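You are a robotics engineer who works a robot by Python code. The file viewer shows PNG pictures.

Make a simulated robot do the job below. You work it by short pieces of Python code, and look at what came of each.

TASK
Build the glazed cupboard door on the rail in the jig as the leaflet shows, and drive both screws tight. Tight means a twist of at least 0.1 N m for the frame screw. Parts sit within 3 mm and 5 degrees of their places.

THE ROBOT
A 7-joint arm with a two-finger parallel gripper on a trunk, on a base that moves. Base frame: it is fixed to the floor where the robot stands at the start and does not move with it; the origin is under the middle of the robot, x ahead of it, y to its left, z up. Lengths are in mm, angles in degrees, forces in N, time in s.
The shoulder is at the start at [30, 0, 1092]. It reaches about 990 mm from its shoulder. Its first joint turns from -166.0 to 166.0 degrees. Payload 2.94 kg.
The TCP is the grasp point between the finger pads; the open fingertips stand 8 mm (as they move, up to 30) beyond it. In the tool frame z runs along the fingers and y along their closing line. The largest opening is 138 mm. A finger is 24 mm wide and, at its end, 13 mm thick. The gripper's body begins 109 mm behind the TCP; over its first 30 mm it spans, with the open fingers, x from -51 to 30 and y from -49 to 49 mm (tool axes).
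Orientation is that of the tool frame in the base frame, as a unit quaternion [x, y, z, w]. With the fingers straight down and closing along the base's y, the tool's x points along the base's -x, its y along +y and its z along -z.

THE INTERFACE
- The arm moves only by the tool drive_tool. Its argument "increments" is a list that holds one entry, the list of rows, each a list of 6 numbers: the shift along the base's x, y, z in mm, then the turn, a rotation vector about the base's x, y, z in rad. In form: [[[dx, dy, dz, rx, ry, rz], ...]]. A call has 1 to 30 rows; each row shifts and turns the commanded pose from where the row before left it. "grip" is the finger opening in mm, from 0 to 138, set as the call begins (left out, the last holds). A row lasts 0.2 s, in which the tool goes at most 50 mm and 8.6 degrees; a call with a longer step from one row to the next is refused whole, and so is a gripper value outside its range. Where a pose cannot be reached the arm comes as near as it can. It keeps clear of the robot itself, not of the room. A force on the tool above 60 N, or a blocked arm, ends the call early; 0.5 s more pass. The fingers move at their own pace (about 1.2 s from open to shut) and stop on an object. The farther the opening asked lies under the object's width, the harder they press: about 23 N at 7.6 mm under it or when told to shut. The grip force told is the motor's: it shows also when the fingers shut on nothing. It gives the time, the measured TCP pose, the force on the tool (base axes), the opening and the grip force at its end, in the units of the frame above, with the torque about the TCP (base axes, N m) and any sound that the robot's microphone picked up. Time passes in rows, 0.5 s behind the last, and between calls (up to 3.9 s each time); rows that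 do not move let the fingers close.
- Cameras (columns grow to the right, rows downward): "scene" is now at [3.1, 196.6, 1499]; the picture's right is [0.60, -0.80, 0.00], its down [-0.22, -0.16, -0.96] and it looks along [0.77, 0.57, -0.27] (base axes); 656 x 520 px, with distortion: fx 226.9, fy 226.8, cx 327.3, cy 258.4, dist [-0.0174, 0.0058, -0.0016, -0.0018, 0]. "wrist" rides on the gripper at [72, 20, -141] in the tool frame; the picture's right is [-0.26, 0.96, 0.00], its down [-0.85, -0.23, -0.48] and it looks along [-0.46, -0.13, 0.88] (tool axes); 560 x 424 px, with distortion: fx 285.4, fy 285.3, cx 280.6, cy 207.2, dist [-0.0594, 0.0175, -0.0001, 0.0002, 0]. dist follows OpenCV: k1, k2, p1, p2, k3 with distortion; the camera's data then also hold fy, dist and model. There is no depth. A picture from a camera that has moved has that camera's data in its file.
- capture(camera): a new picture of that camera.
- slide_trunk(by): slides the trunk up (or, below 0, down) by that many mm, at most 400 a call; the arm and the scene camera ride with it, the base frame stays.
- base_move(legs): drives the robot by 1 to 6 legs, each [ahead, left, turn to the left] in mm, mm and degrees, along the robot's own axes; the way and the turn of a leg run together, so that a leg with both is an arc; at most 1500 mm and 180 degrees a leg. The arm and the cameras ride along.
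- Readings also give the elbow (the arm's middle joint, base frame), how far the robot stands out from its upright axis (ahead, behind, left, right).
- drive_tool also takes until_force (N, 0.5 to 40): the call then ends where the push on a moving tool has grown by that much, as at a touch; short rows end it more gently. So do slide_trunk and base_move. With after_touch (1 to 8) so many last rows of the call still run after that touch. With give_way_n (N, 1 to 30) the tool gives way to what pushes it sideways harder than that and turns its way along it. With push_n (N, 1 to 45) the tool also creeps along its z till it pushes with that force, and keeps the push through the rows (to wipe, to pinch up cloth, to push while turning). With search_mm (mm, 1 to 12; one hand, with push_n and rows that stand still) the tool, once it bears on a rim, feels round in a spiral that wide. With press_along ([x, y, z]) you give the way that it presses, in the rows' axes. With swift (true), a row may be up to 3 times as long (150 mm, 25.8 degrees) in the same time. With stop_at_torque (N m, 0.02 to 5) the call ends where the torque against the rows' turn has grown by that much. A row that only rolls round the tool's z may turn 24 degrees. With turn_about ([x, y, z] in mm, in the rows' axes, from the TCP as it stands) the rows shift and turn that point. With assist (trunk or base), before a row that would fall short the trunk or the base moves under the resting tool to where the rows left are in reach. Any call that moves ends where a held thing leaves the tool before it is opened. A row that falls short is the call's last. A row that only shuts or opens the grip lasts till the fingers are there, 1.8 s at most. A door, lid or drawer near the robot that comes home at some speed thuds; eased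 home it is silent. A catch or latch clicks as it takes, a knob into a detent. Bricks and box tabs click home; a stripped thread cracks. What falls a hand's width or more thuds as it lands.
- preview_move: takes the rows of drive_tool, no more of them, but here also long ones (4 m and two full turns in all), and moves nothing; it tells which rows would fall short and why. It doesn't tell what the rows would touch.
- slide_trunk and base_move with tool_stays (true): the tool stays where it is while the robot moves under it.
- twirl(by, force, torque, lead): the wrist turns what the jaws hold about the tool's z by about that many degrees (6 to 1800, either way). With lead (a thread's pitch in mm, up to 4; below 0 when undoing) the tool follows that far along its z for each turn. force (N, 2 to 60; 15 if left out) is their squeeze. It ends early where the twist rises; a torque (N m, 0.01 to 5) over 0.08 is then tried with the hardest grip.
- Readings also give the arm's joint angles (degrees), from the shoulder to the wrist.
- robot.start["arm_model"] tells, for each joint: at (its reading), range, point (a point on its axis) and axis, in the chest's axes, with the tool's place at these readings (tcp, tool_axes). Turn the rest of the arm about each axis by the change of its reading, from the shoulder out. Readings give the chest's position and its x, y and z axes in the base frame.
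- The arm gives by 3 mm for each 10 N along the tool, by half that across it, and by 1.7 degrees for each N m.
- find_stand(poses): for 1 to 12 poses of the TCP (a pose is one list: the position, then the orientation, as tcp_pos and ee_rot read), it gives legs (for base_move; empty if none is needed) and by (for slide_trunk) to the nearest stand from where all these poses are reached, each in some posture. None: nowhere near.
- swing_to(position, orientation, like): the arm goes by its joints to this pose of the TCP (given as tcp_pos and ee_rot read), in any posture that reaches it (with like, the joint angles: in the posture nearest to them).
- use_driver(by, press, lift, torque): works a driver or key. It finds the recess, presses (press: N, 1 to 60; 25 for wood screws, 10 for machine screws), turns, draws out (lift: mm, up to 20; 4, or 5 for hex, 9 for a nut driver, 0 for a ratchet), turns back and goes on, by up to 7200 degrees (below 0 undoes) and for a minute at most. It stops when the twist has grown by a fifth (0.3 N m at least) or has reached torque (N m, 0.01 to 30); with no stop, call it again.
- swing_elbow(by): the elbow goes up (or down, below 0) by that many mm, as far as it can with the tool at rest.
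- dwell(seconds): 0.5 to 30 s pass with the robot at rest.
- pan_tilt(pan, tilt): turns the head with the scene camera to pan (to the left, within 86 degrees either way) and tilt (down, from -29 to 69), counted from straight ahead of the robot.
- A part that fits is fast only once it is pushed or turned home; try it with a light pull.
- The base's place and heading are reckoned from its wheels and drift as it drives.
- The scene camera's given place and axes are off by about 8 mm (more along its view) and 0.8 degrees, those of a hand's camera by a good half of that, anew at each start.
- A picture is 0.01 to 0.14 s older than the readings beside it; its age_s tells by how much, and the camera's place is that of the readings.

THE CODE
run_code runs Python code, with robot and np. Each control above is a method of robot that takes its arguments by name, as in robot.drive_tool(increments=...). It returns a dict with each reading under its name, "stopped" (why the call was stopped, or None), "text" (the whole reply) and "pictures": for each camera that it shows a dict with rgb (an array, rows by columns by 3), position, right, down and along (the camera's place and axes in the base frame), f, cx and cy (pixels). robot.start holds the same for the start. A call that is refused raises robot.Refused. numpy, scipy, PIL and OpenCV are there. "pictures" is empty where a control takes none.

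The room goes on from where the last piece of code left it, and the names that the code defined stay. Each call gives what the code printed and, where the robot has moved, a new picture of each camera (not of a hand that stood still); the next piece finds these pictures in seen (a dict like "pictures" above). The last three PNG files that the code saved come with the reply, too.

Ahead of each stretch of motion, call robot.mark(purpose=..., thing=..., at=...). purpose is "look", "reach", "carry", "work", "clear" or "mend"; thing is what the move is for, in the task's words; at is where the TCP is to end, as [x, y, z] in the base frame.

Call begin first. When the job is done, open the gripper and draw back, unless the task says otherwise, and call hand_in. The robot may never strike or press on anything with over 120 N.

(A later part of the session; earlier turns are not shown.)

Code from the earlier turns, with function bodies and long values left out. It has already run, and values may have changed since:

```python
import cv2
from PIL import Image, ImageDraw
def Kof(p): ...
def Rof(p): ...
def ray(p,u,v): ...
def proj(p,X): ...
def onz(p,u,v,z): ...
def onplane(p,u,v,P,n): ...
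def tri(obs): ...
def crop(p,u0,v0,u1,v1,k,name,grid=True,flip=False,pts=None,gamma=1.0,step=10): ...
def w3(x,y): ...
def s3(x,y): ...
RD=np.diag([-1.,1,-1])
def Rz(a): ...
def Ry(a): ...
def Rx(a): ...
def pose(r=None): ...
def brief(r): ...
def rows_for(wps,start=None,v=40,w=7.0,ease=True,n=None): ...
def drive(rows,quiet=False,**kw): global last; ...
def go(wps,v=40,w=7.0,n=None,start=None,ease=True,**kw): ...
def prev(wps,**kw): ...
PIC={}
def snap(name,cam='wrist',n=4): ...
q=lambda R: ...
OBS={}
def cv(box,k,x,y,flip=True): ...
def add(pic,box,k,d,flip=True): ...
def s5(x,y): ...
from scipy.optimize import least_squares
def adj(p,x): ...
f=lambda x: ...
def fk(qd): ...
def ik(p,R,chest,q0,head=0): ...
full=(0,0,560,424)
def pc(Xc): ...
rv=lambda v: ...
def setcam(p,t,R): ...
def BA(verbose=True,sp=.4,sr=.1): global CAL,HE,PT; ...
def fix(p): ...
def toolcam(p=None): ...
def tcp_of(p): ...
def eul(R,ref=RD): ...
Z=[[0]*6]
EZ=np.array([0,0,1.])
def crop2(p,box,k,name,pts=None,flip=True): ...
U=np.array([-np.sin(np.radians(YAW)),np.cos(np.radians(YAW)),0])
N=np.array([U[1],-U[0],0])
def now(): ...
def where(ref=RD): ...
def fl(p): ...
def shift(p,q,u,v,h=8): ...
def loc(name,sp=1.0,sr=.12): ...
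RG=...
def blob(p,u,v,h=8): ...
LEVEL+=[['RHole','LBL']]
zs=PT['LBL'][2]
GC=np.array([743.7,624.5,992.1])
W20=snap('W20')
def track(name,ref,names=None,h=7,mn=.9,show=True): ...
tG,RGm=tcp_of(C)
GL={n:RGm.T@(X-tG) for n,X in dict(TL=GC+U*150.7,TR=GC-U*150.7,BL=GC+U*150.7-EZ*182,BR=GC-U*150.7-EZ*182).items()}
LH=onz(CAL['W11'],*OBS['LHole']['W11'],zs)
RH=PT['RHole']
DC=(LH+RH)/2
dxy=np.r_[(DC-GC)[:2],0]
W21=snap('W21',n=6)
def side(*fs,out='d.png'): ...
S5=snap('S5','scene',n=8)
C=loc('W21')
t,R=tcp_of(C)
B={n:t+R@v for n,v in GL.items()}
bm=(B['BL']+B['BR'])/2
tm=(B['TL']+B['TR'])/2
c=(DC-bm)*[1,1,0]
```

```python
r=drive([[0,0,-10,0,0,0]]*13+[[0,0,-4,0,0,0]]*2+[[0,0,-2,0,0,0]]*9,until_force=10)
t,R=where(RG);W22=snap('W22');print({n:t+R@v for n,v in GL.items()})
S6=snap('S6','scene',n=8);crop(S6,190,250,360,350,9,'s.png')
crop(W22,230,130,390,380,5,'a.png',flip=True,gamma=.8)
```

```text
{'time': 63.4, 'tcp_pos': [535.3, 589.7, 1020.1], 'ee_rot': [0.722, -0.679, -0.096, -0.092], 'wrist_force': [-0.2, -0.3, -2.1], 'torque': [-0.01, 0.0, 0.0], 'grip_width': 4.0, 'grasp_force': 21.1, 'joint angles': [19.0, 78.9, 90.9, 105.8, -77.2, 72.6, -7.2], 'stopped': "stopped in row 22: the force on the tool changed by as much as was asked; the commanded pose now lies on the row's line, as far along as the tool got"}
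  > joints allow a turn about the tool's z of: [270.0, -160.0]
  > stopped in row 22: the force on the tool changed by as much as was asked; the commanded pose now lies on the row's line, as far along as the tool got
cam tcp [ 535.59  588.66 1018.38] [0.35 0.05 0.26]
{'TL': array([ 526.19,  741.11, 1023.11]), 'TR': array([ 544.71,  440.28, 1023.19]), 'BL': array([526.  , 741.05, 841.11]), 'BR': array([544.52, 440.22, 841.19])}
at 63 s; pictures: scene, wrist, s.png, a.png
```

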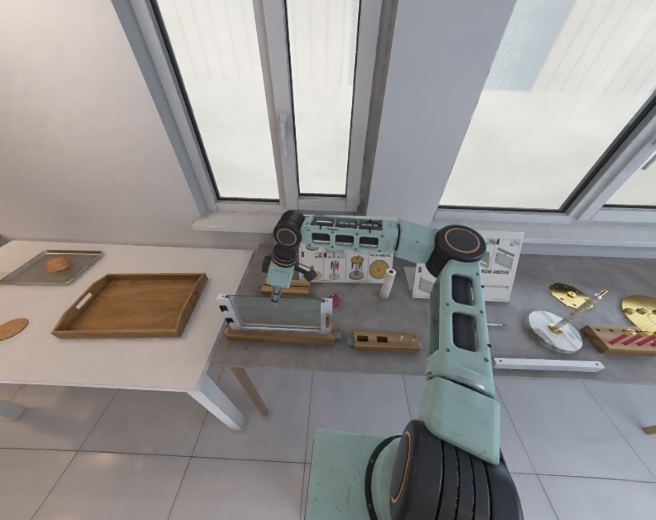

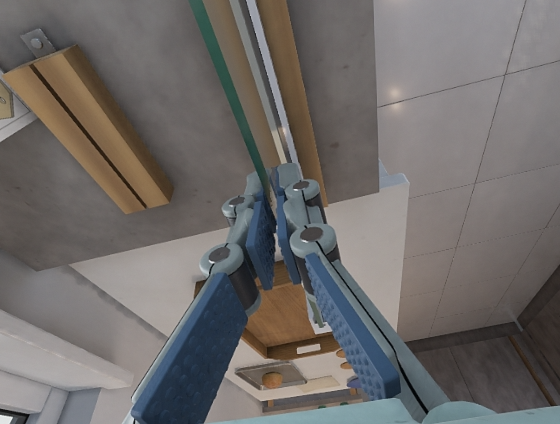

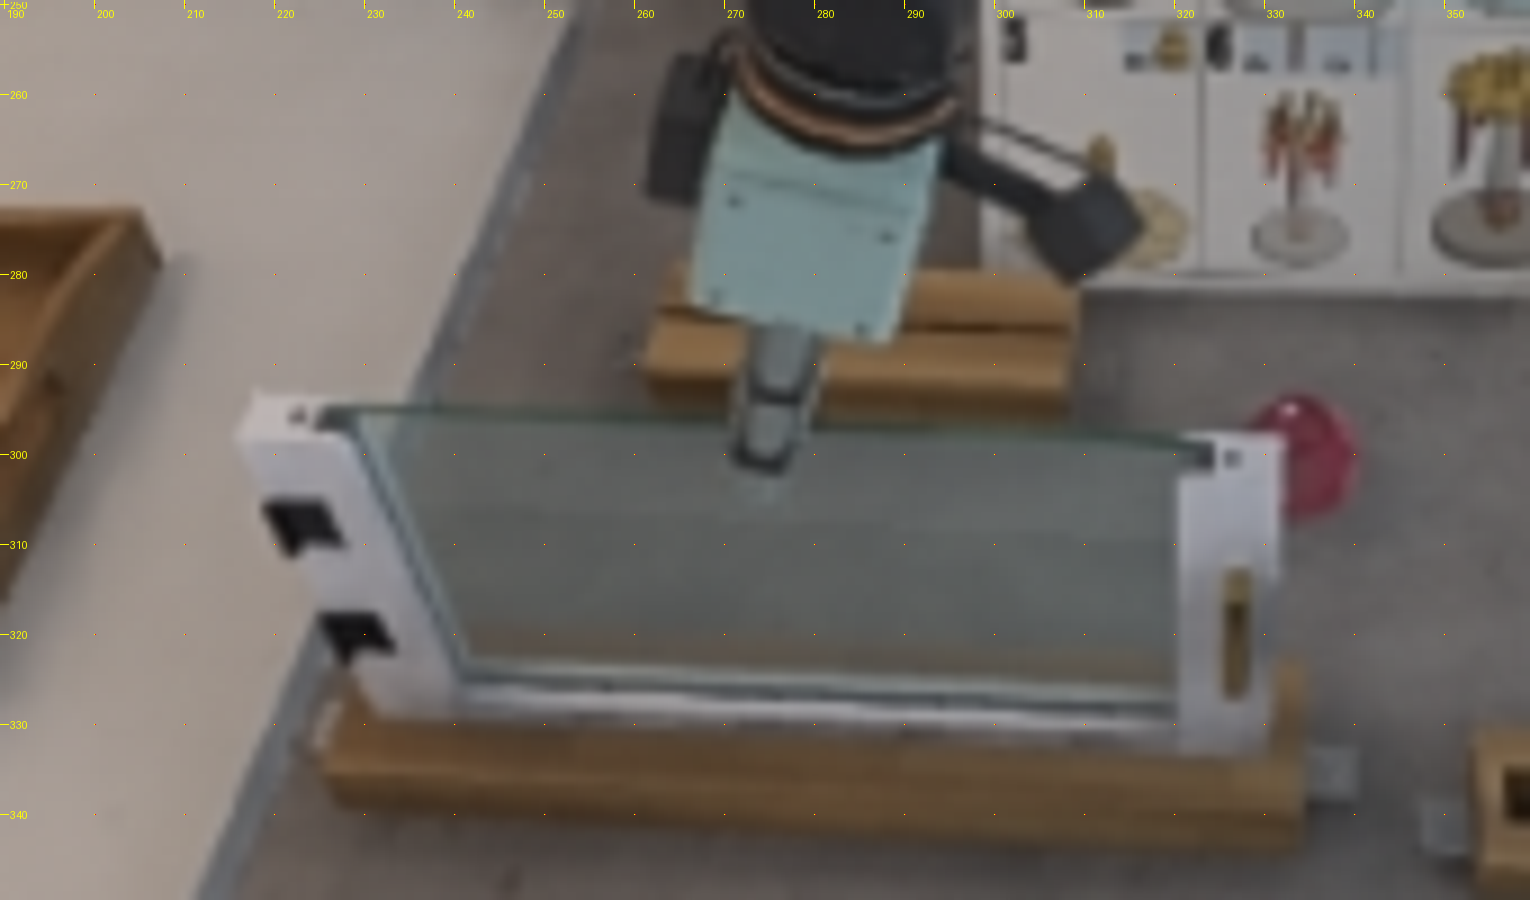

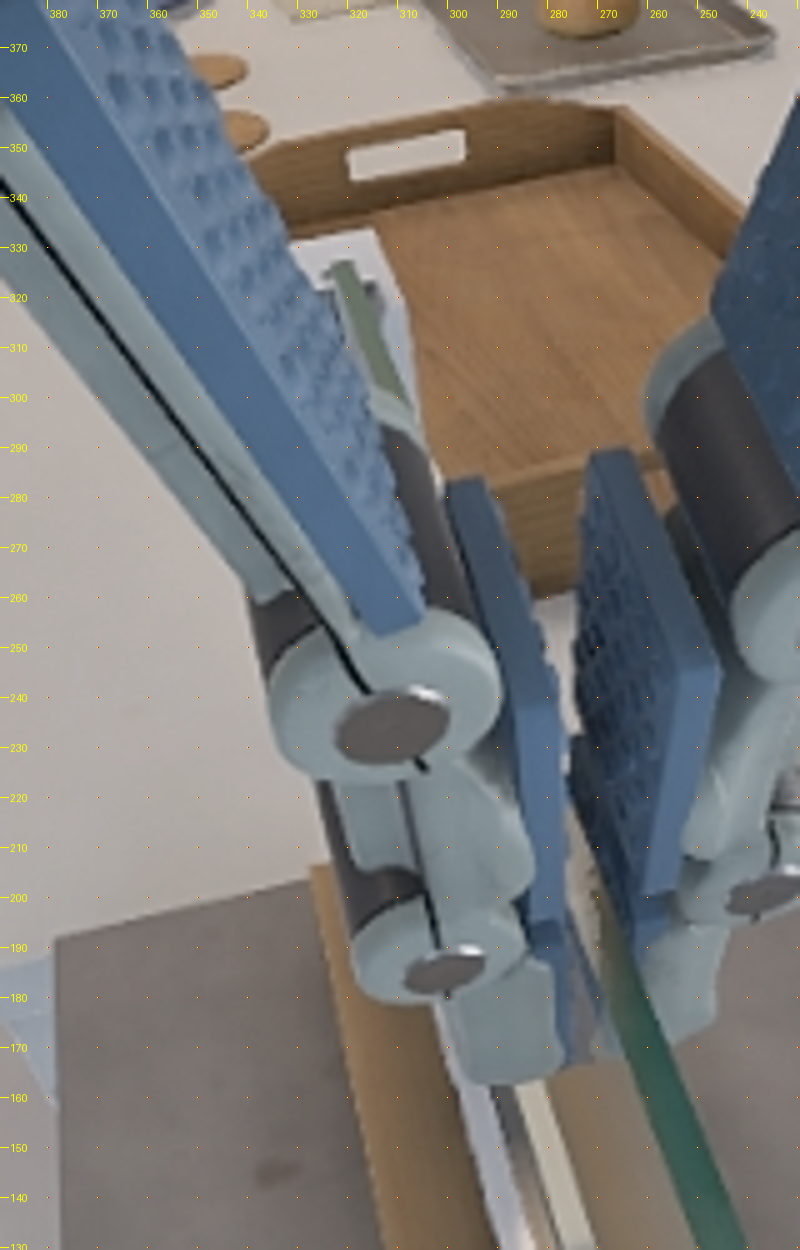

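```python
ZT=802.7
b=lambda x,y:cv((0,90,290,215),6,x,y);C=CAL['W1']
bf=onz(C,*b(955,673),ZT);print('bottom front',bf)
for h in (26,28,30,32): print(h,onz(C,*b(986,595),ZT+h),onz(C,*b(929,529),ZT+h),onz(C,*b(1020,538),ZT+h),onz(C,*b(1739,207),ZT+h))
print('driver',onz(C,*b(395,245),ZT+16),onz(C,*b(708,165),ZT+16),onz(C,*b(958,100),ZT+16),PT['drvHole'])
S4b=PIC['S4'];crop(S4b,430,250,656,370,7,'s.png')
```

```text
bottom front [ 483.93 -149.44  802.7 ]
26 [ 488.38 -153.71  828.7 ] [ 508.53 -152.19  828.7 ] [ 499.21 -171.2   828.7 ] [ 525.85 -427.92  828.7 ]
28 [ 487.48 -152.46  830.7 ] [ 507.53 -150.95  830.7 ] [ 498.25 -169.86  830.7 ] [ 524.75 -425.22  830.7 ]
30 [ 486.58 -151.21  832.7 ] [ 506.52 -149.71  832.7 ] [ 497.29 -168.51  832.7 ] [ 523.65 -422.52  832.7 ]
32 [ 485.67 -149.96  834.7 ] [ 505.51 -148.47  834.7 ] [ 496.34 -167.17  834.7 ] [ 522.55 -419.82  834.7 ]
driver [650.53 -70.14 818.7 ] [ 649.15 -174.81  818.7 ] [ 648.13 -263.92  818.7 ] [651.13 -83.13 832.98]
at 63 s; pictures: s.png
```

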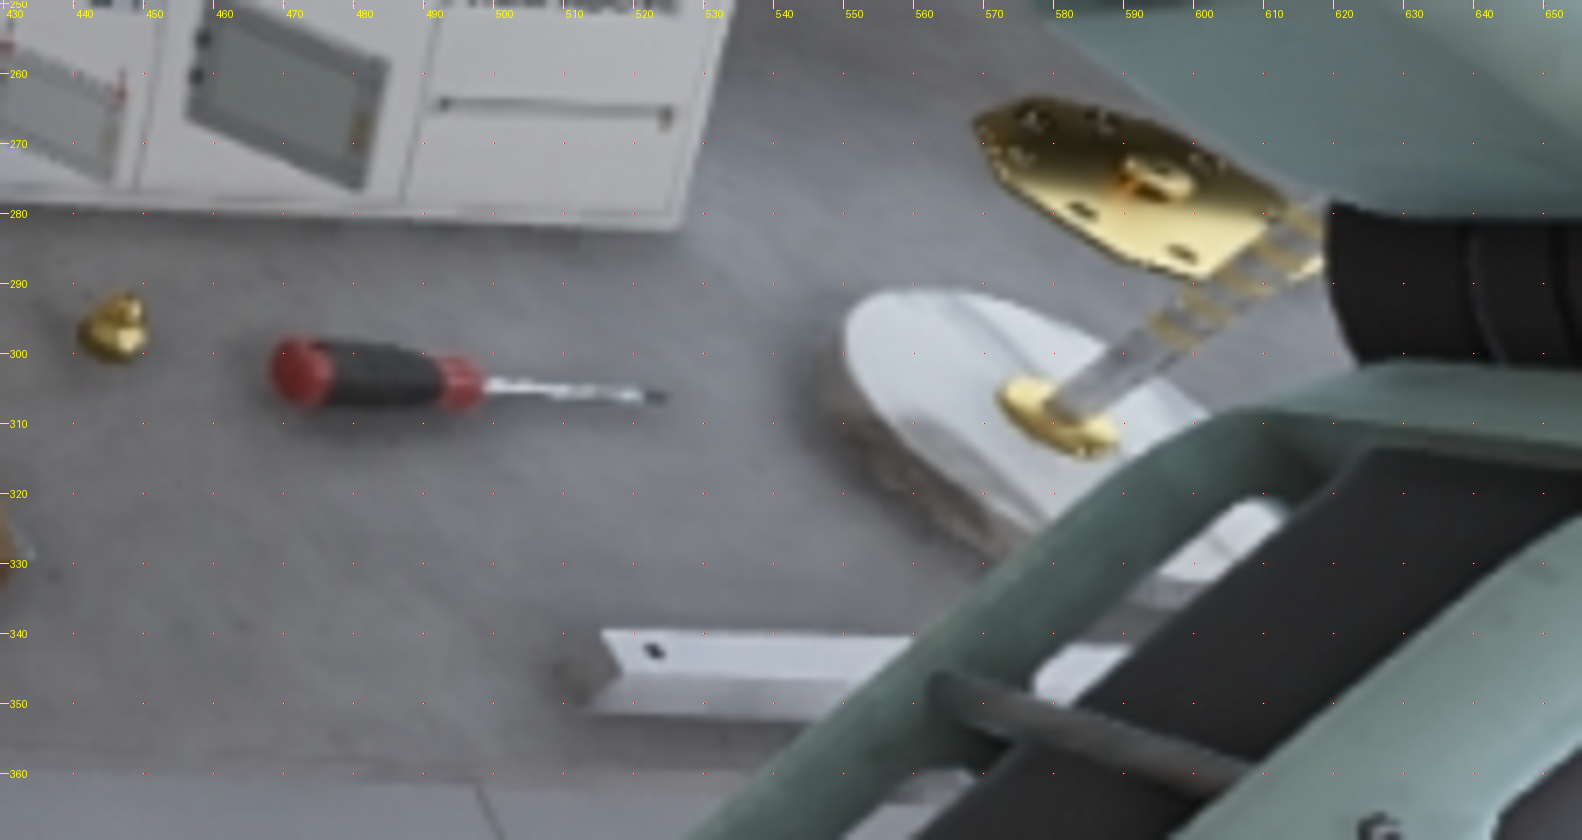

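```python
RT=Rz(3.5)@Rx(-8)@Rz(90)@RD
robot.mark(purpose="clear",thing="glass pane",at=fl(t+[0,0,55]))
r=drive(Z,grip=44)
W23=snap('W23');t,R=where(RG)
wps=[(t+[0,0,36],R),(t+[0,0,60]-U*40,R),([535,350,1075],Rz(3.5)@Rx(6)@Rz(90)@RD),([497,-150,955],RT)]
prev(wps+[([506,-328,900],RT),([506,-328,838],RT)],start=(t,R),v=48)
if r['grip_width']>30:
    robot.mark(purpose="reach",thing="top rail",at=[506,-328,838])
    r=go(wps,start=(t,R),v=45)
    W24=snap('W24');where(RT)
    crop(W24,0,0,560,424,3,'w.png',grid=False,flip=True,gamma=.8,pts=proj(fix(W24),[PT[n] for n in ['rTFR','rTBR','rBFR','sc1','sc2','fin','drvHole','leafBL','RHole']]))
```

```text
{'time': 64.2, 'tcp_pos': [535.3, 589.8, 1020.1], 'ee_rot': [0.722, -0.679, -0.096, -0.092], 'wrist_force': [0.2, -0.2, -0.9], 'torque': [-0.01, 0.03, 0.01], 'grip_width': 43.9, 'grasp_force': 0.1, 'joint angles': [19.0, 78.9, 90.9, 105.8, -77.2, 72.6, -7.2], 'stopped': None}
  > mean force: [0.08, -0.36, -0.93]
  > joints allow a turn about the tool's z of: [270.0, -160.0]
cam tcp [ 535.59  588.76 1018.38] [0.36 0.05 0.26]
every row is in reach
{'time': 68.4, 'tcp_pos': [496.2, -149.2, 954.6], 'ee_rot': [0.727, -0.683, 0.048, 0.048], 'wrist_force': [0.1, 0.1, -0.5], 'torque': [-0.04, -0.01, -0.02], 'grip_width': 43.9, 'grasp_force': 0.2, 'joint angles': [94.7, 85.4, 86.9, 99.9, -93.8, 86.6, -88.4], 'stopped': None}
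  > joints allow a turn about the tool's z of: [270.0, -80.0]
cam tcp [ 496.02 -149.48  954.96] [0.23 0.25 0.14]
at 68 s; pictures: scene, wrist, w.png
```

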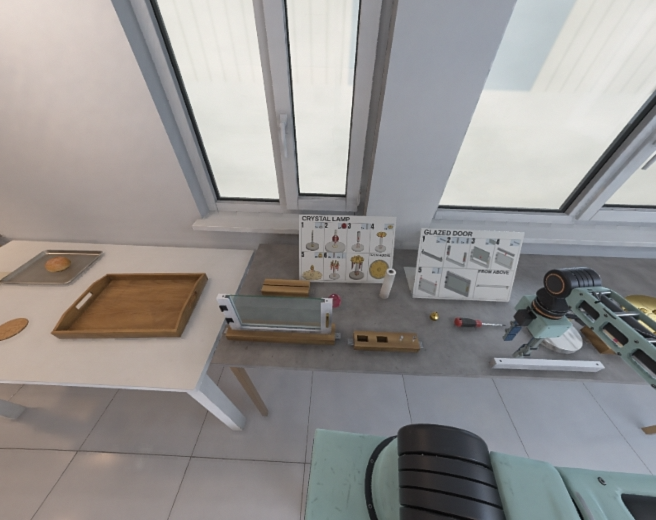

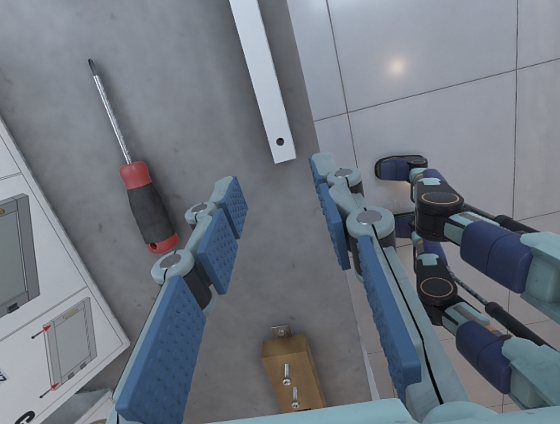

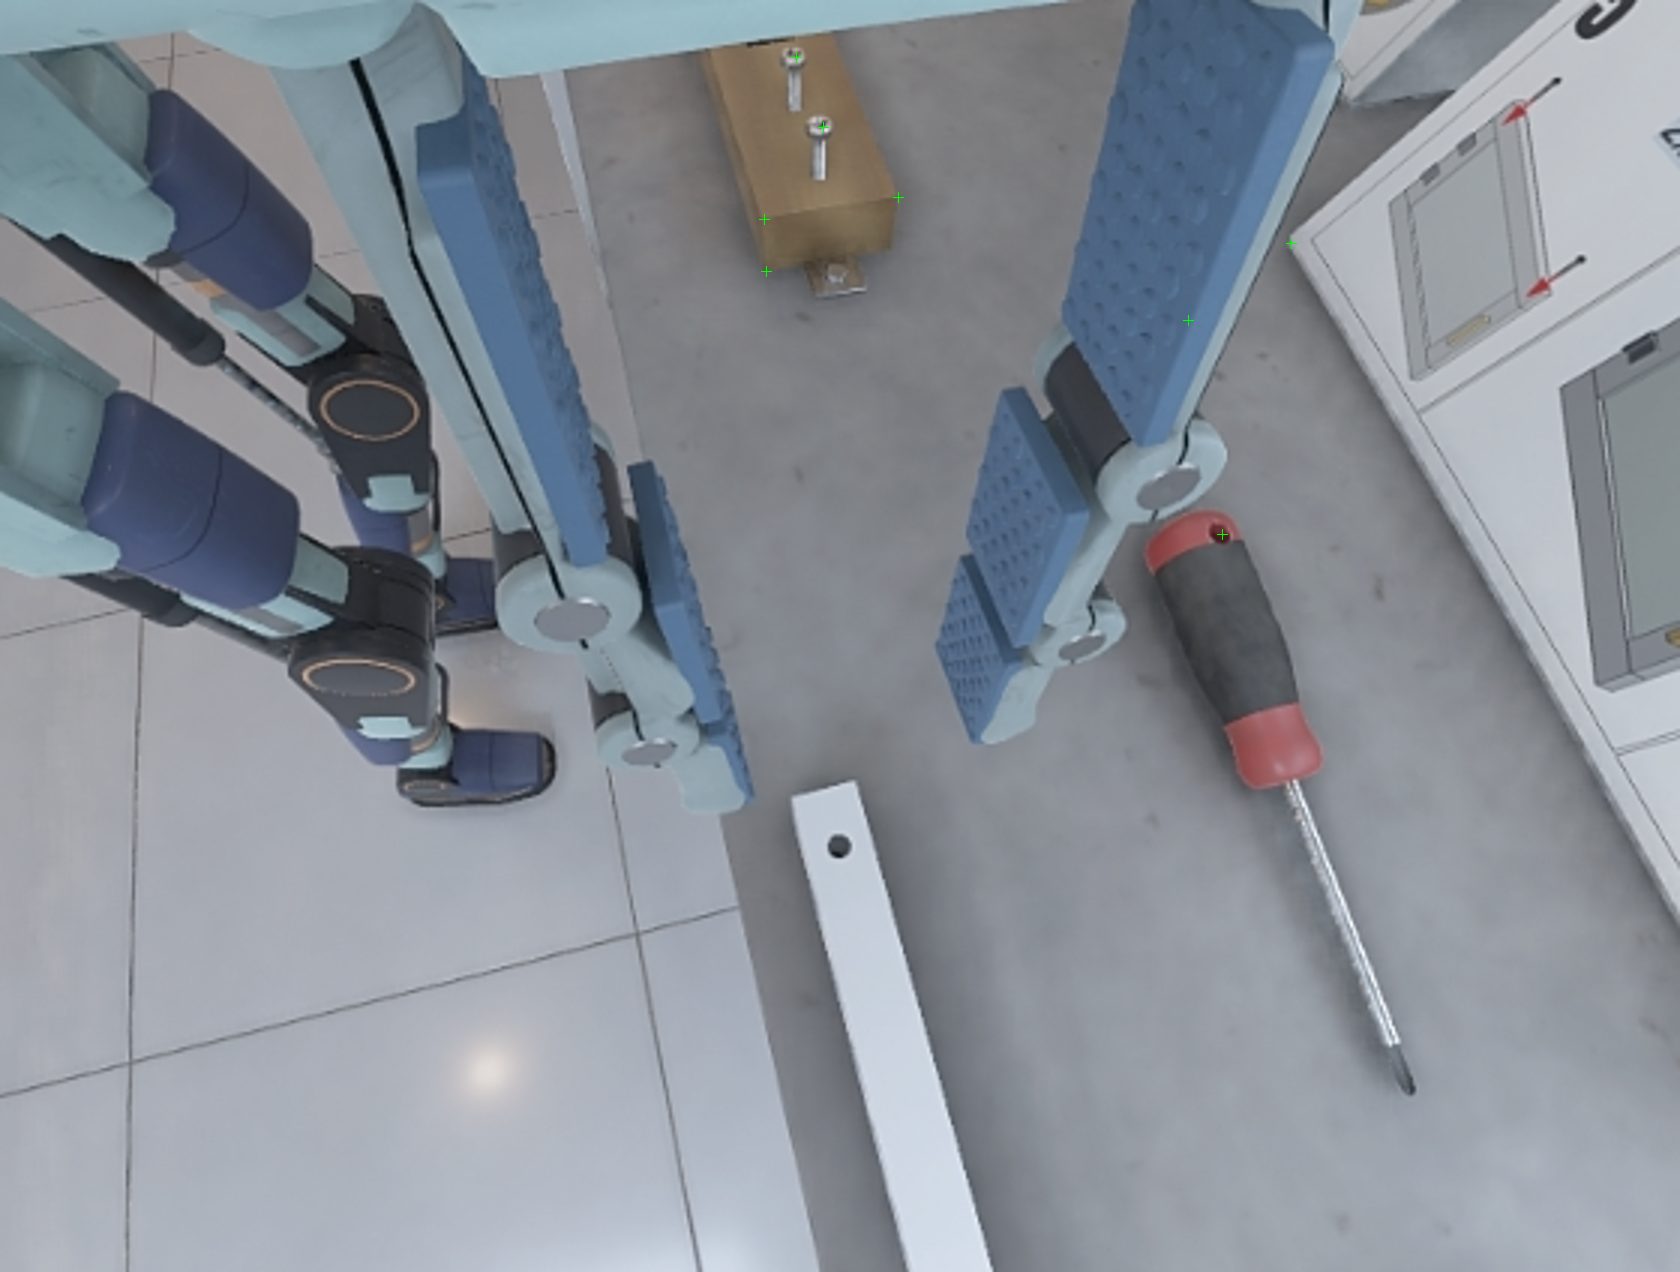

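```python
crop(W24,220,0,320,180,7,'a.png',flip=True)
crop(W24,70,45,200,265,6,'b.png',flip=True,gamma=.8)
crop(W24,245,315,335,420,8,'c.png',flip=True,gamma=.8)
side('a.png','b.png')
```

```text
at 68 s; pictures: c.png, d.png
```

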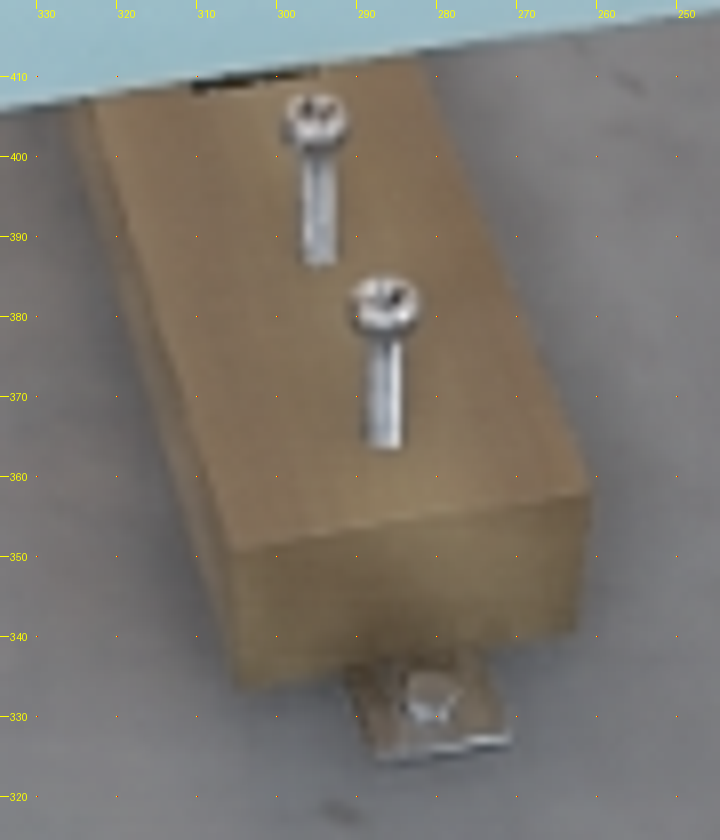

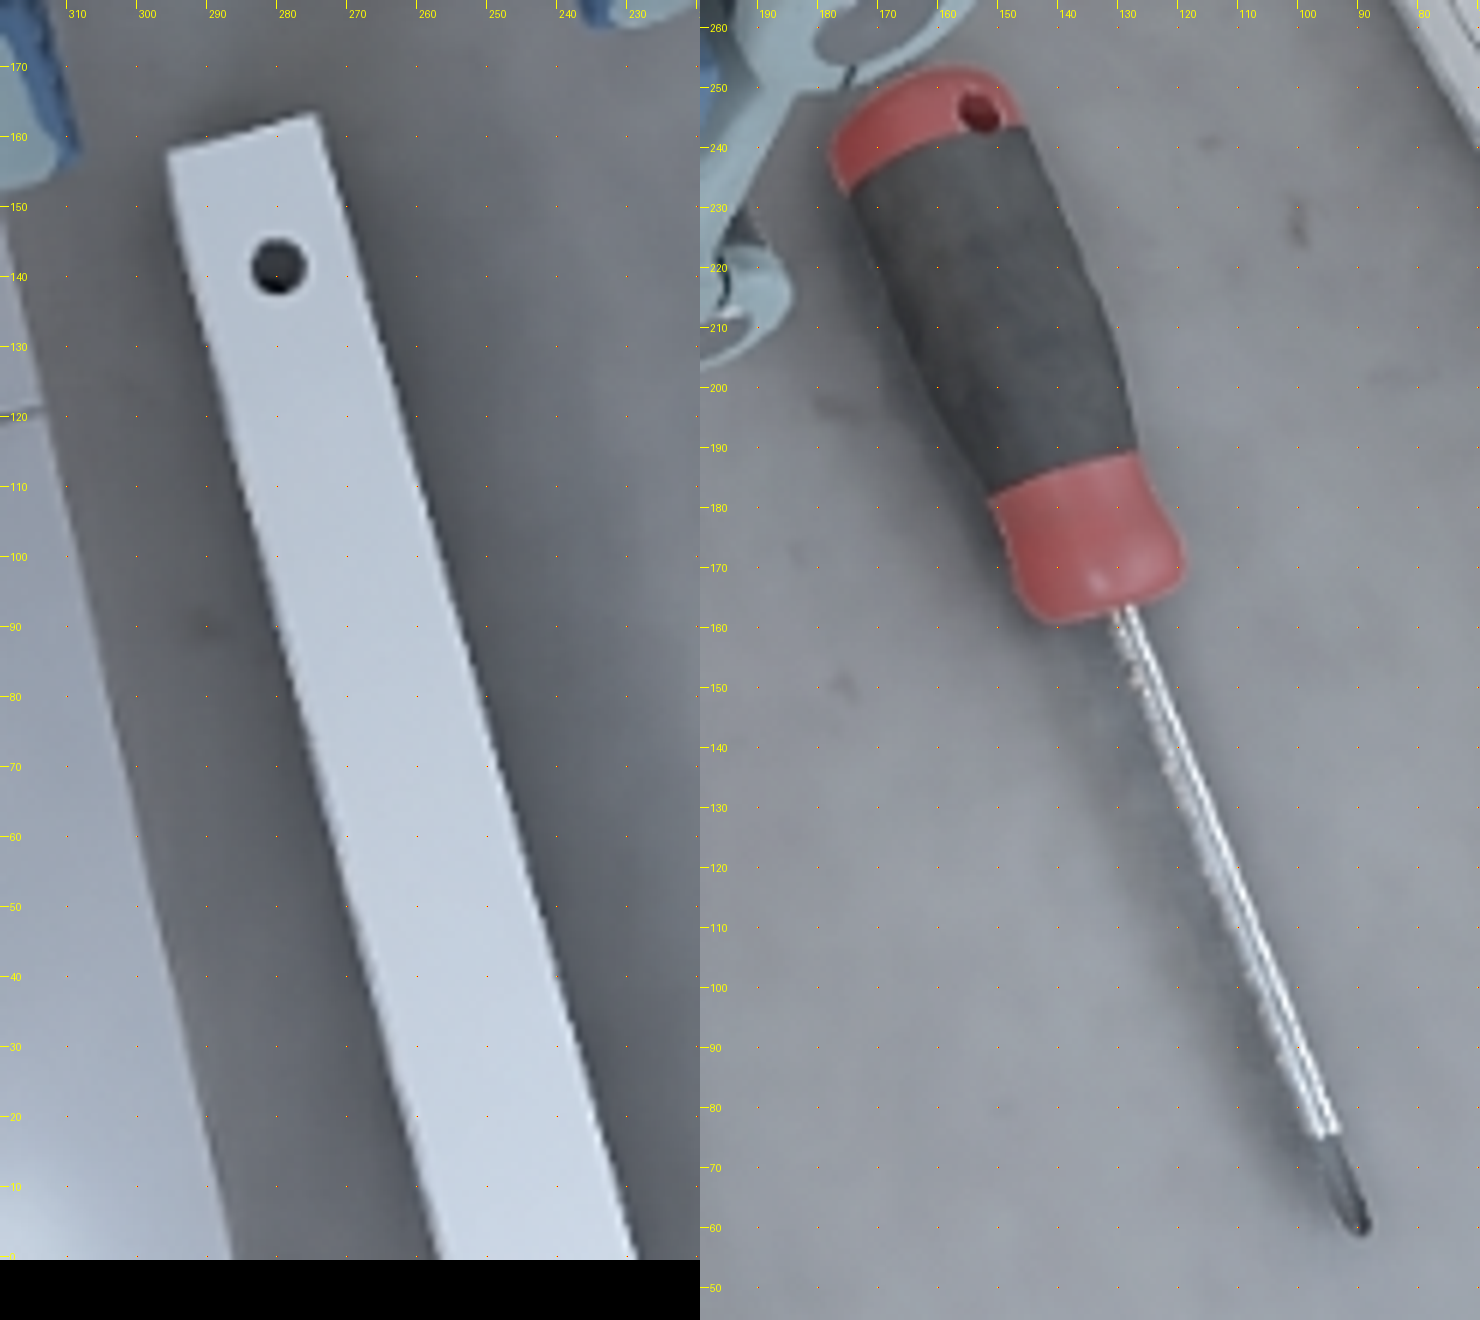

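```python
a24=(220,0,320,180);b24=(70,45,200,265)
add('W24',a24,7,dict(tHole=(279,266),tFL=(165,153),tBL=(317,112)))
OBS['tHole']['W24']=blob(W24,*OBS['tHole']['W24'],7)
add('W24',b24,6,dict(drvHole=(979-700,112),drvTip=(1364-700,1233),drvBlk=(1326-700,1136)))
add('W24',(245,315,335,420),8,dict(sc1=(315,109),sc2=(387,297),rTFR=(230,553),rTBR=(592,490),rBFR=(236,691)))
add('W24',full,3,dict(leafBL=(1288,243)))
add('W1',(0,90,290,215),6,dict(tHole=(1020,538),tFL=(986,595),tBL=(929,529),drvTip=(958,99),drvBlk=(923,106),drvHole=(439,200)))
LEVEL+=[['tHole','tFL','tBL']]
BA(False,sp=1.0,sr=.12)
for n in ['tHole','tFL','tBL','drvTip','drvBlk','drvHole','rBFR','RHole','sc1','sc2']: print(n,PT[n])
C=CAL['W24'];zt=PT['tHole'][2];e=np.array([onz(C,*cv(a24,7,*a),zt) for a in[(442,1258),(637,1258)]]);d=PT['tHole']-e.mean(0);yw=np.degrees(np.arctan2(-d[0],d[1]));print(e@N,yw)
TCn=PT['tHole']-d/np.linalg.norm(d)*162;print(TCn)
t,R=tcp_of(C);print(t,eul(R,RT))
RT=Rz(yw)@Rx(-8)@Rz(90)@RD
r=go([(TCn+[0,1.4,62],RT)],start=(t,R),v=35,grip=40)
W25=snap('W25',n=6);where(RT)
crop(W25,190,0,370,400,4,'a.png',flip=True,pts=proj(fix(W25),[PT[n] for n in ['tHole','tFL','tBL']]+[TCn]))
```

```text
he [ 2.   -1.32 10.15 -0.65  0.1  -0.07] sd [0.21 1.34 1.82 0.1  0.06 0.06] g [[ 2.02  3.44 -0.3 ]] fw 11.69 {30.3: [0.1, 25.3], 49.3: [0.2, 25.5], 63.7: [0.2, 24.9], 138: [-0.2, 4.7]} rms 0.22
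{('grBFL', 'W17'): [-1.2, 0.3]}
tHole [ 495.12 -165.11  837.5 ]
tFL [ 483.87 -147.89  837.58]
tBL [ 504.09 -146.43  837.54]
drvTip [ 656.99 -272.4   809.36]
drvBlk [ 655.07 -257.38  812.17]
drvHole [650.86 -83.4  832.97]
rBFR [514.95  94.91 802.59]
RHole [ 545.2   429.26 1017.26]
sc1 [541.02 161.57 855.37]
sc2 [543.89 116.49 855.19]
[474.38 495.21] 3.3815947224467835
[ 504.67 -326.83  837.5 ]
[ 496.31 -149.73  954.65] [0.21 0.19 0.05]
{'time': 70.2, 'tcp_pos': [503.7, -324.0, 900.0], 'ee_rot': [0.724, -0.686, 0.052, 0.048], 'wrist_force': [0.6, 0.5, 0.5], 'torque': [0.01, -0.01, 0.01], 'grip_width': 40.0, 'grasp_force': 0.0, 'joint angles': [85.2, 91.5, 84.0, 59.2, -95.4, 80.0, -118.2], 'stopped': None}
  > joints allow a turn about the tool's z of: [290.0, -50.0]
cam tcp [ 503.08 -324.26  898.88] [-0.06 -0.09 -0.17]
at 70 s; pictures: scene, wrist, a.png
```

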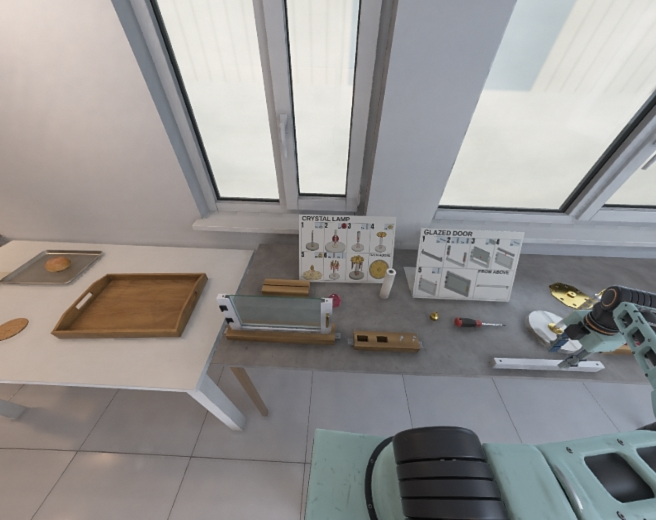

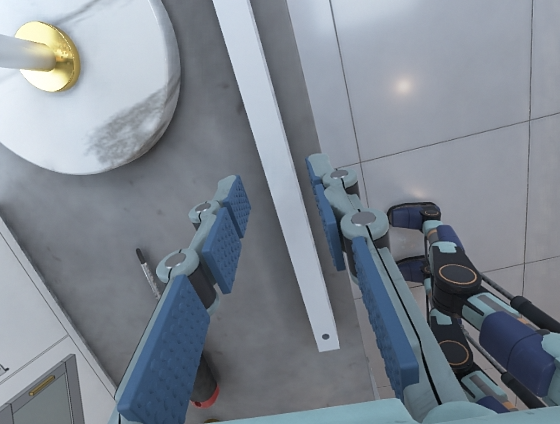

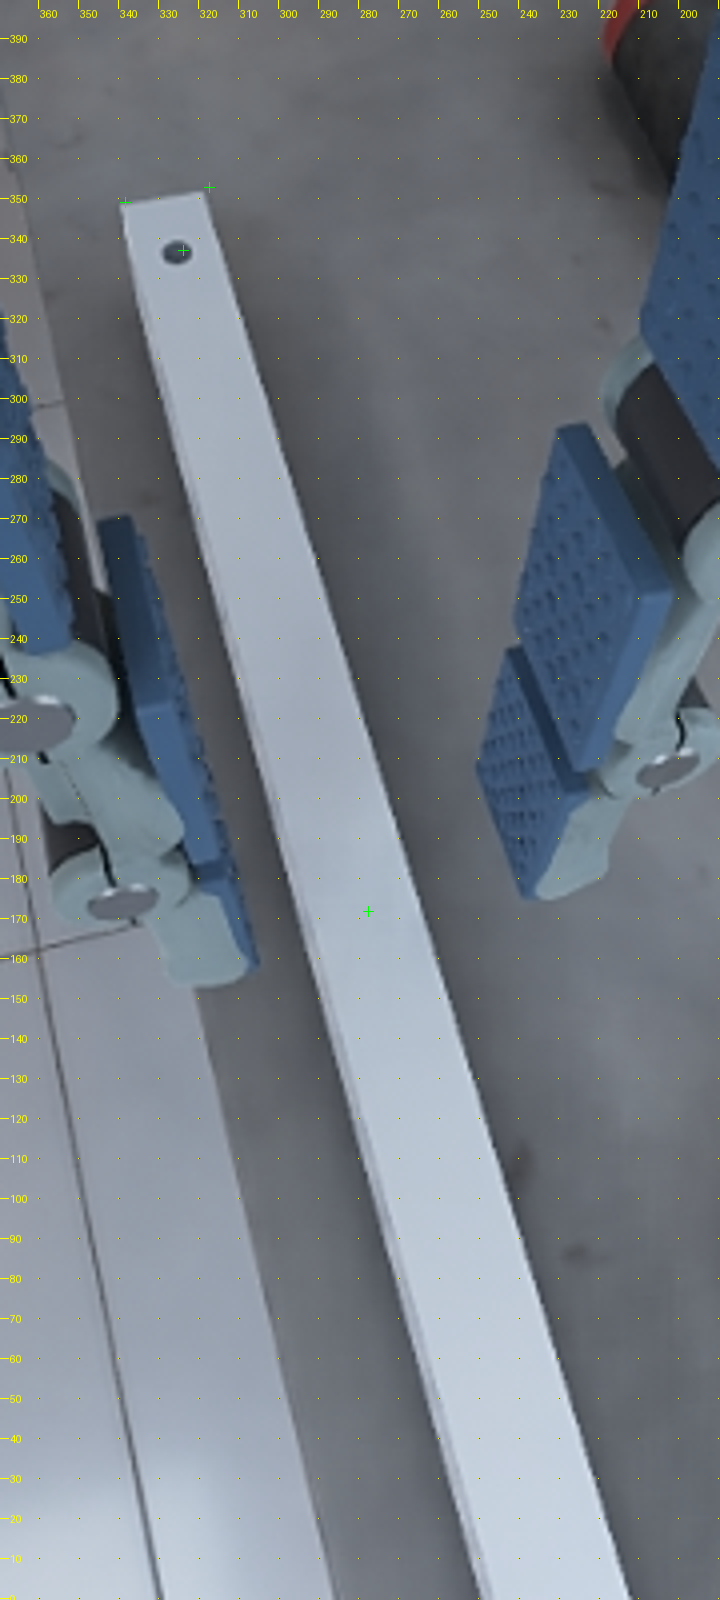

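```python
from scipy import ndimage as ni
def edge(p,A,B,n=12,rng=3,sign=0,ch=None):
    g=p['rgb'].astype(float);g=g.mean(2) if ch is None else g@np.array(ch);out=[]
    for f in np.linspace(0,1,n):
        X=A+(B-A)*f;uv=proj(p,[X,X+(B-A)*.01]);d=uv[1]-uv[0];d/=np.linalg.norm(d);nn=np.array([-d[1],d[0]])
        if not(4<uv[0,0]<555 and 4<uv[0,1]<419): continue
        ss=np.arange(-rng-2,rng+2.01,.1);pr=np.mean([ni.map_coordinates(g,[uv[0,1]+ss*nn[1]+k*d[1],uv[0,0]+ss*nn[0]+k*d[0]],order=3,mode='nearest') for k in(-3,-2,-1,0,1,2,3)],0)
        gr=ni.gaussian_filter1d(pr,5,order=1);gr=np.abs(gr) if sign==0 else gr*sign;gr[:20]=0;gr[-20:]=0;i=np.argmax(gr)
        out.append((X,uv[0]+nn*ss[i],nn,ss[i],gr[i]*10))
    return out
def loc(name,sp=1.0,sr=.12,edges=(),extra={}):
    p=fix(PIC[name]);ns=[n for n in OBS if name in OBS[n] and n in PT];X=np.array([PT[n] for n in ns]+[v[0] for v in extra.values()]).reshape(-1,3);uv=np.array([OBS[n][name] for n in ns]+[v[1] for v in extra.values()]).reshape(-1,2);R0=Rof(p);t0=p['position'];ns+=list(extra)
    EX=np.array([e[0] for e in edges]).reshape(-1,3);EU=np.array([e[1] for e in edges]).reshape(-1,2);EN=np.array([e[2] for e in edges]).reshape(-1,2)
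    def f(x):
        R=rv(np.radians(x[3:]))@R0
        return np.r_[(pc((X-t0-x[:3])@R)-uv).ravel()/.35,((pc((EX-t0-x[:3])@R)-EU)*EN).sum(1)/.5,x[:3]/sp,x[3:]/sr]
    so=least_squares(f,np.zeros(6),loss='soft_l1',f_scale=2);print('loc',so.x,dict(zip(ns,(so.fun[:2*len(ns)].reshape(-1,2)*.35).round(1).tolist())),(so.fun[2*len(ns):-6]*.5).round(1))
    CAL[name]=setcam(p,t0+so.x[:3],rv(np.radians(so.x[3:]))@R0);return CAL[name]
UT=np.array([-np.sin(np.radians(yw)),np.cos(np.radians(yw)),0]);NT=np.array([UT[1],-UT[0],0]);H=PT['tHole']
for sg in(1,-1):
    e=edge(CAL['W24'],H+NT*10*sg+UT*10,H+NT*10*sg-UT*110,rng=1.5);print(sg,np.array([(onz(CAL['W24'],*x[1],zt)-H)@NT for x in e]))
OBS['tHole']['W25']=blob(W25,325.3,336.4,6)
e=edge(fix(W25),H+NT*10.1,H+NT*10.1-UT*270)
C=loc('W25',edges=e);t,R=tcp_of(C);print(t,eul(R,RT))
G=TCn+[0,1.4,-.5]
r=go([(G+[0,0,38],RT),(G,RT)],start=(t,R),v=18,grip=34)
W26=snap('W26');where(RT)
r=drive(Z,grip=5)
W27=snap('W27',n=6);where(RT)
crop(W26,170,0,380,424,3,'a.png',flip=True,pts=proj(fix(W26),[PT[n] for n in ['tHole','tFL','tBL']]+[TCn]))
crop(W27,170,0,380,424,3,'b.png',flip=True,pts=proj(fix(W27),[PT[n] for n in ['tHole','tFL','tBL']]+[TCn]));side('a.png','b.png')
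```

```text
1 [ 9.91 10.09 10.   10.   10.09 10.09 10.17 10.25 10.16 10.16 10.32 10.24]
-1 [-10.8  -11.15 -10.78 -11.03 -10.76 -10.92 -10.66 -10.81 -10.8  -10.63
 -10.62]
loc [ 0.37  0.16  0.15  0.04 -0.02 -0.26] {'tHole': [-0.1, 0.0]} [-0.2 -0.1 -0.  -0.1 -0.1 -0.1  0.  -0.   0.2  0.1  0.1  0.2]
[ 503.72 -324.08  899.08] [-0.02 -0.1  -0.42]
{'time': 71.6, 'tcp_pos': [506.1, -325.5, 837.1], 'ee_rot': [0.727, -0.683, 0.053, 0.049], 'wrist_force': [0.6, -0.9, 0.9], 'torque': [0.01, 0.0, 0.0], 'grip_width': 34.1, 'grasp_force': 0.0, 'joint angles': [83.7, 96.5, 81.3, 55.9, -97.8, 75.0, -119.3], 'stopped': None}
  > joints allow a turn about the tool's z of: [290.0, -50.0]
cam tcp [ 505.25 -324.61  838.22] [-0.12 -0.06  0.24]
{'time': 72.3, 'tcp_pos': [505.4, -326.9, 837.3], 'ee_rot': [0.727, -0.683, 0.054, 0.049], 'wrist_force': [0.1, 0.1, 0.0], 'torque': [-0.01, -0.06, 0.02], 'grip_width': 20.0, 'grasp_force': 22.4, 'joint angles': [83.6, 96.4, 81.3, 55.7, -97.7, 74.9, -119.4], 'stopped': None}
  > mean force: [0.45, 0.1, 0.25]
  > joints allow a turn about the tool's z of: [290.0, -50.0]
cam tcp [ 506.01 -325.99  837.27] [-0.19 -0.13  0.25]
at 72 s; pictures: scene, wrist, d.png
```

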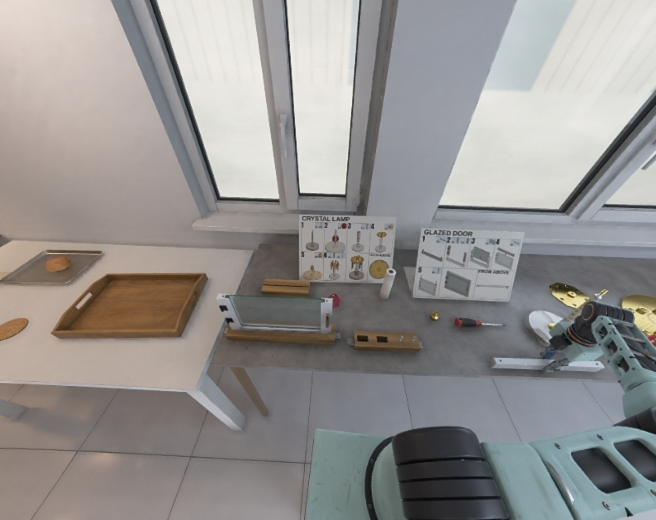

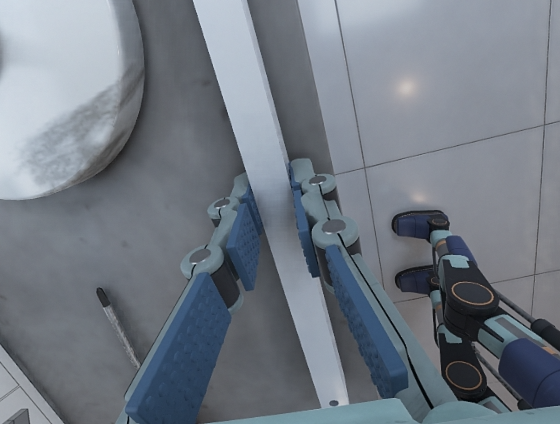

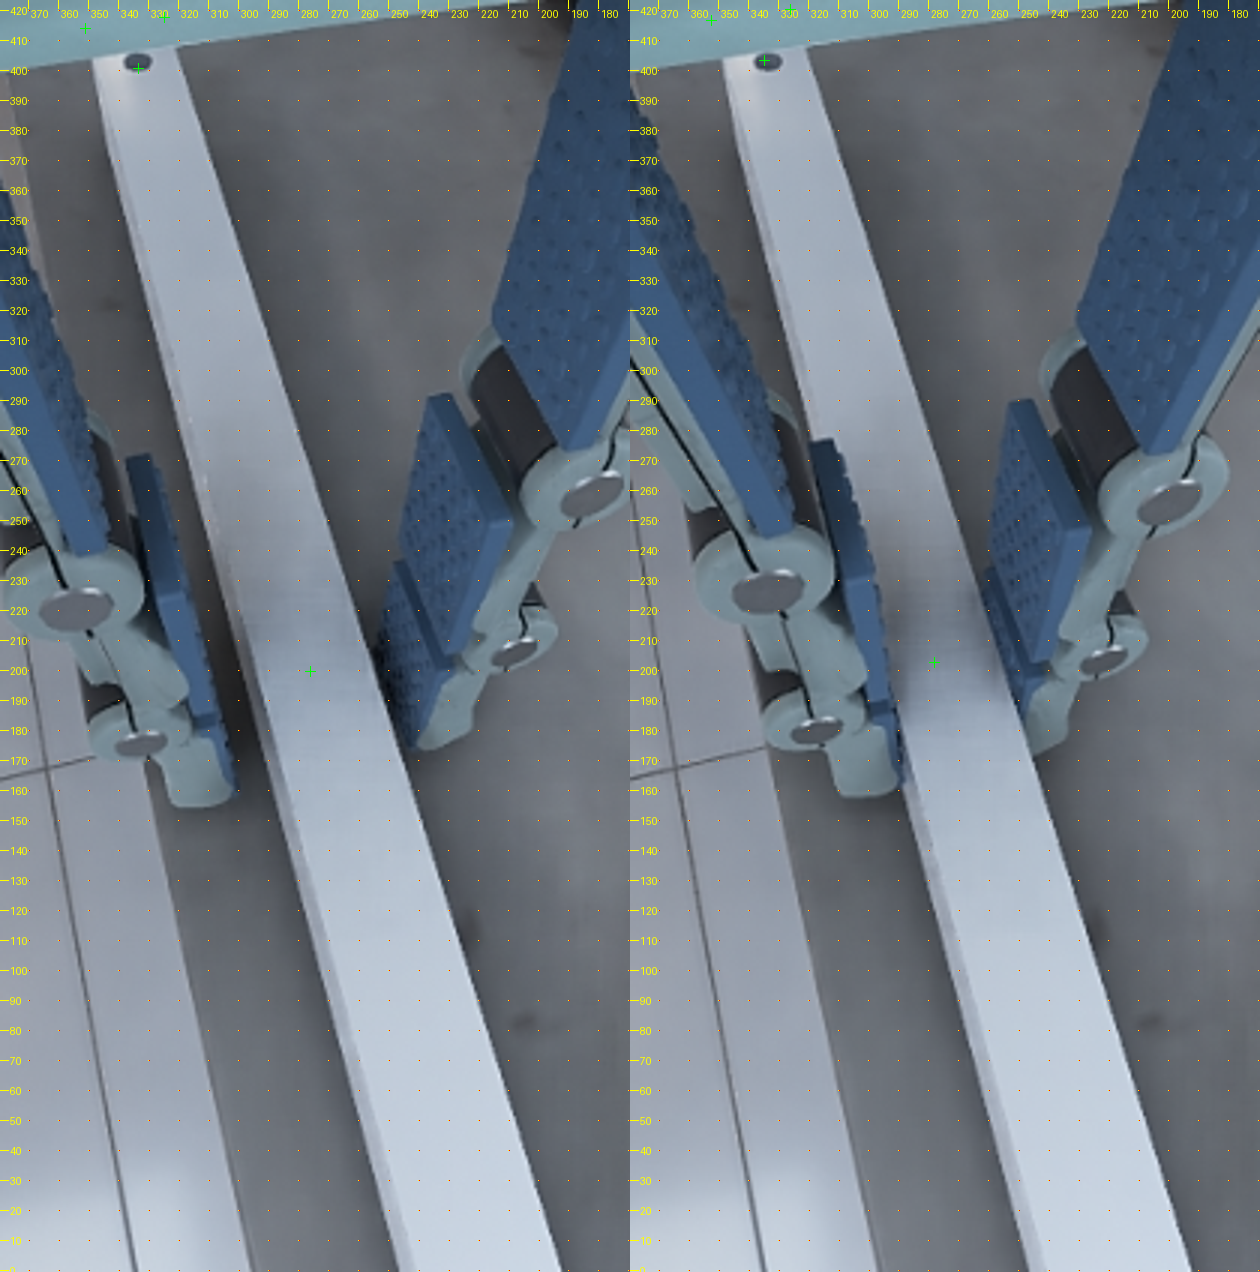

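```python
def spot(n,ref,uv,z):
    OBS[n]={ref:uv};PT[n]=onz(CAL[ref],*uv,z)
spot('st1','W25',(224,87),802.6);spot('st2','W25',(140,122),828)
OBS['tHole']['W27']=blob(W27,333.4,403,5) if False else None
crop(W27,315,390,355,415,24,'a.png',flip=True)
OBS['tHole'].pop('W27')
track('W27','W25',['st1'],h=8,mn=.8);track('W27','W25',['tHole'],h=4,mn=.85);print(OBS['tHole'])
e=edge(fix(W27),H+NT*10.1-UT*10,H+NT*10.1-UT*235,rng=4)
C=loc('W27',edges=e);tT,RTm=tcp_of(C);print(tT,eul(RTm,RT))
TR={n:RTm.T@(X-tT) for n,X in dict(L=H,R=H-UT*324,Lb=H-EZ*35,Rb=H-UT*324-EZ*35).items()};print(TR)
LH=onz(CAL['W11'],*OBS['LHole']['W11'],PT['LBL'][2]);RH=PT['RHole'];DC=(LH+RH)/2;print(LH,RH,np.linalg.norm(LH-RH))
track('W23','W21',['grTFL','grTBL','grTFR','grTBR','jTFL']);C=loc('W23')
gA=DC+U*140+EZ*6.8;gB=DC-U*70+EZ*6.8
for sg in(1,-1):
    e=edge(C,gA+N*2*sg,gB+N*2*sg,rng=2.5,ch=[1,-1,0],n=15);print(sg,np.array([(onz(C,*x[1],1024.2)-DC)@N for x in e]))
crop(W23,170,0,380,360,4,'b.png',flip=True,pts=proj(C,[LH,PT['LBL'],DC+U*150.7+EZ*6.8]))
```

```text
W27 {'st1': ([-1.75, -1.5], 0.93)} lost []
W27 {'tHole': ([-1.5, -0.5], 0.98)} lost []
{'W24': (np.float64(279.7134663602173), np.float64(141.32764312578354)), 'W1': (119.5, 124.83333333333333), 'W25': (np.float64(325.2237572065702), np.float64(336.23550527575327)), 'W27': (np.float64(333.369392399765), np.float64(402.8489832941421))}
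loc [-1.32  0.87 -0.28  0.05 -0.04 -0.09] {'tHole': [0.0, -0.0], 'st1': [-0.8, 0.3]} [-0.3 -0.2 -0.2 -0.1 -0.   0.1  0.   0.1  0.2  0.4  0.4  0.5]
[ 504.87 -325.03  837.05] [-0.15 -0.17  0.16]
{'L': array([-158.53,   -0.14,  -23.18]), 'R': array([162.19,   0.75,  22.78]), 'Lb': array([-163.5 ,   -0.04,   11.47]), 'Rb': array([157.23,   0.85,  57.43])}
[ 524.89  753.45 1017.28] [ 545.2   429.26 1017.26] 324.82500552329685
W23 {'grTFL': ([0.5, -0.5], 0.93), 'grTBL': ([0.25, -0.75], 0.98), 'grTFR': ([0.5, -1.75], 0.94)} lost ['jTFL']
loc [ 1.07  1.12 -0.11  0.   -0.05  0.04] {'grTFR': [-0.1, 0.3], 'grTFL': [0.1, 0.0], 'grTBL': [-0.1, -0.4]} []
1 [2.24 2.23 3.98 3.88 2.63 2.59 2.69 0.45 2.78 2.78 2.87 2.95 3.   2.96
 2.87]
-1 [-2.63 -4.09 -1.86 -3.9  -1.38 -1.55 -3.24 -3.53 -1.4  -3.35 -1.23 -0.92
 -1.01 -1.05 -1.14]
at 72 s; pictures: a.png, b.png
```

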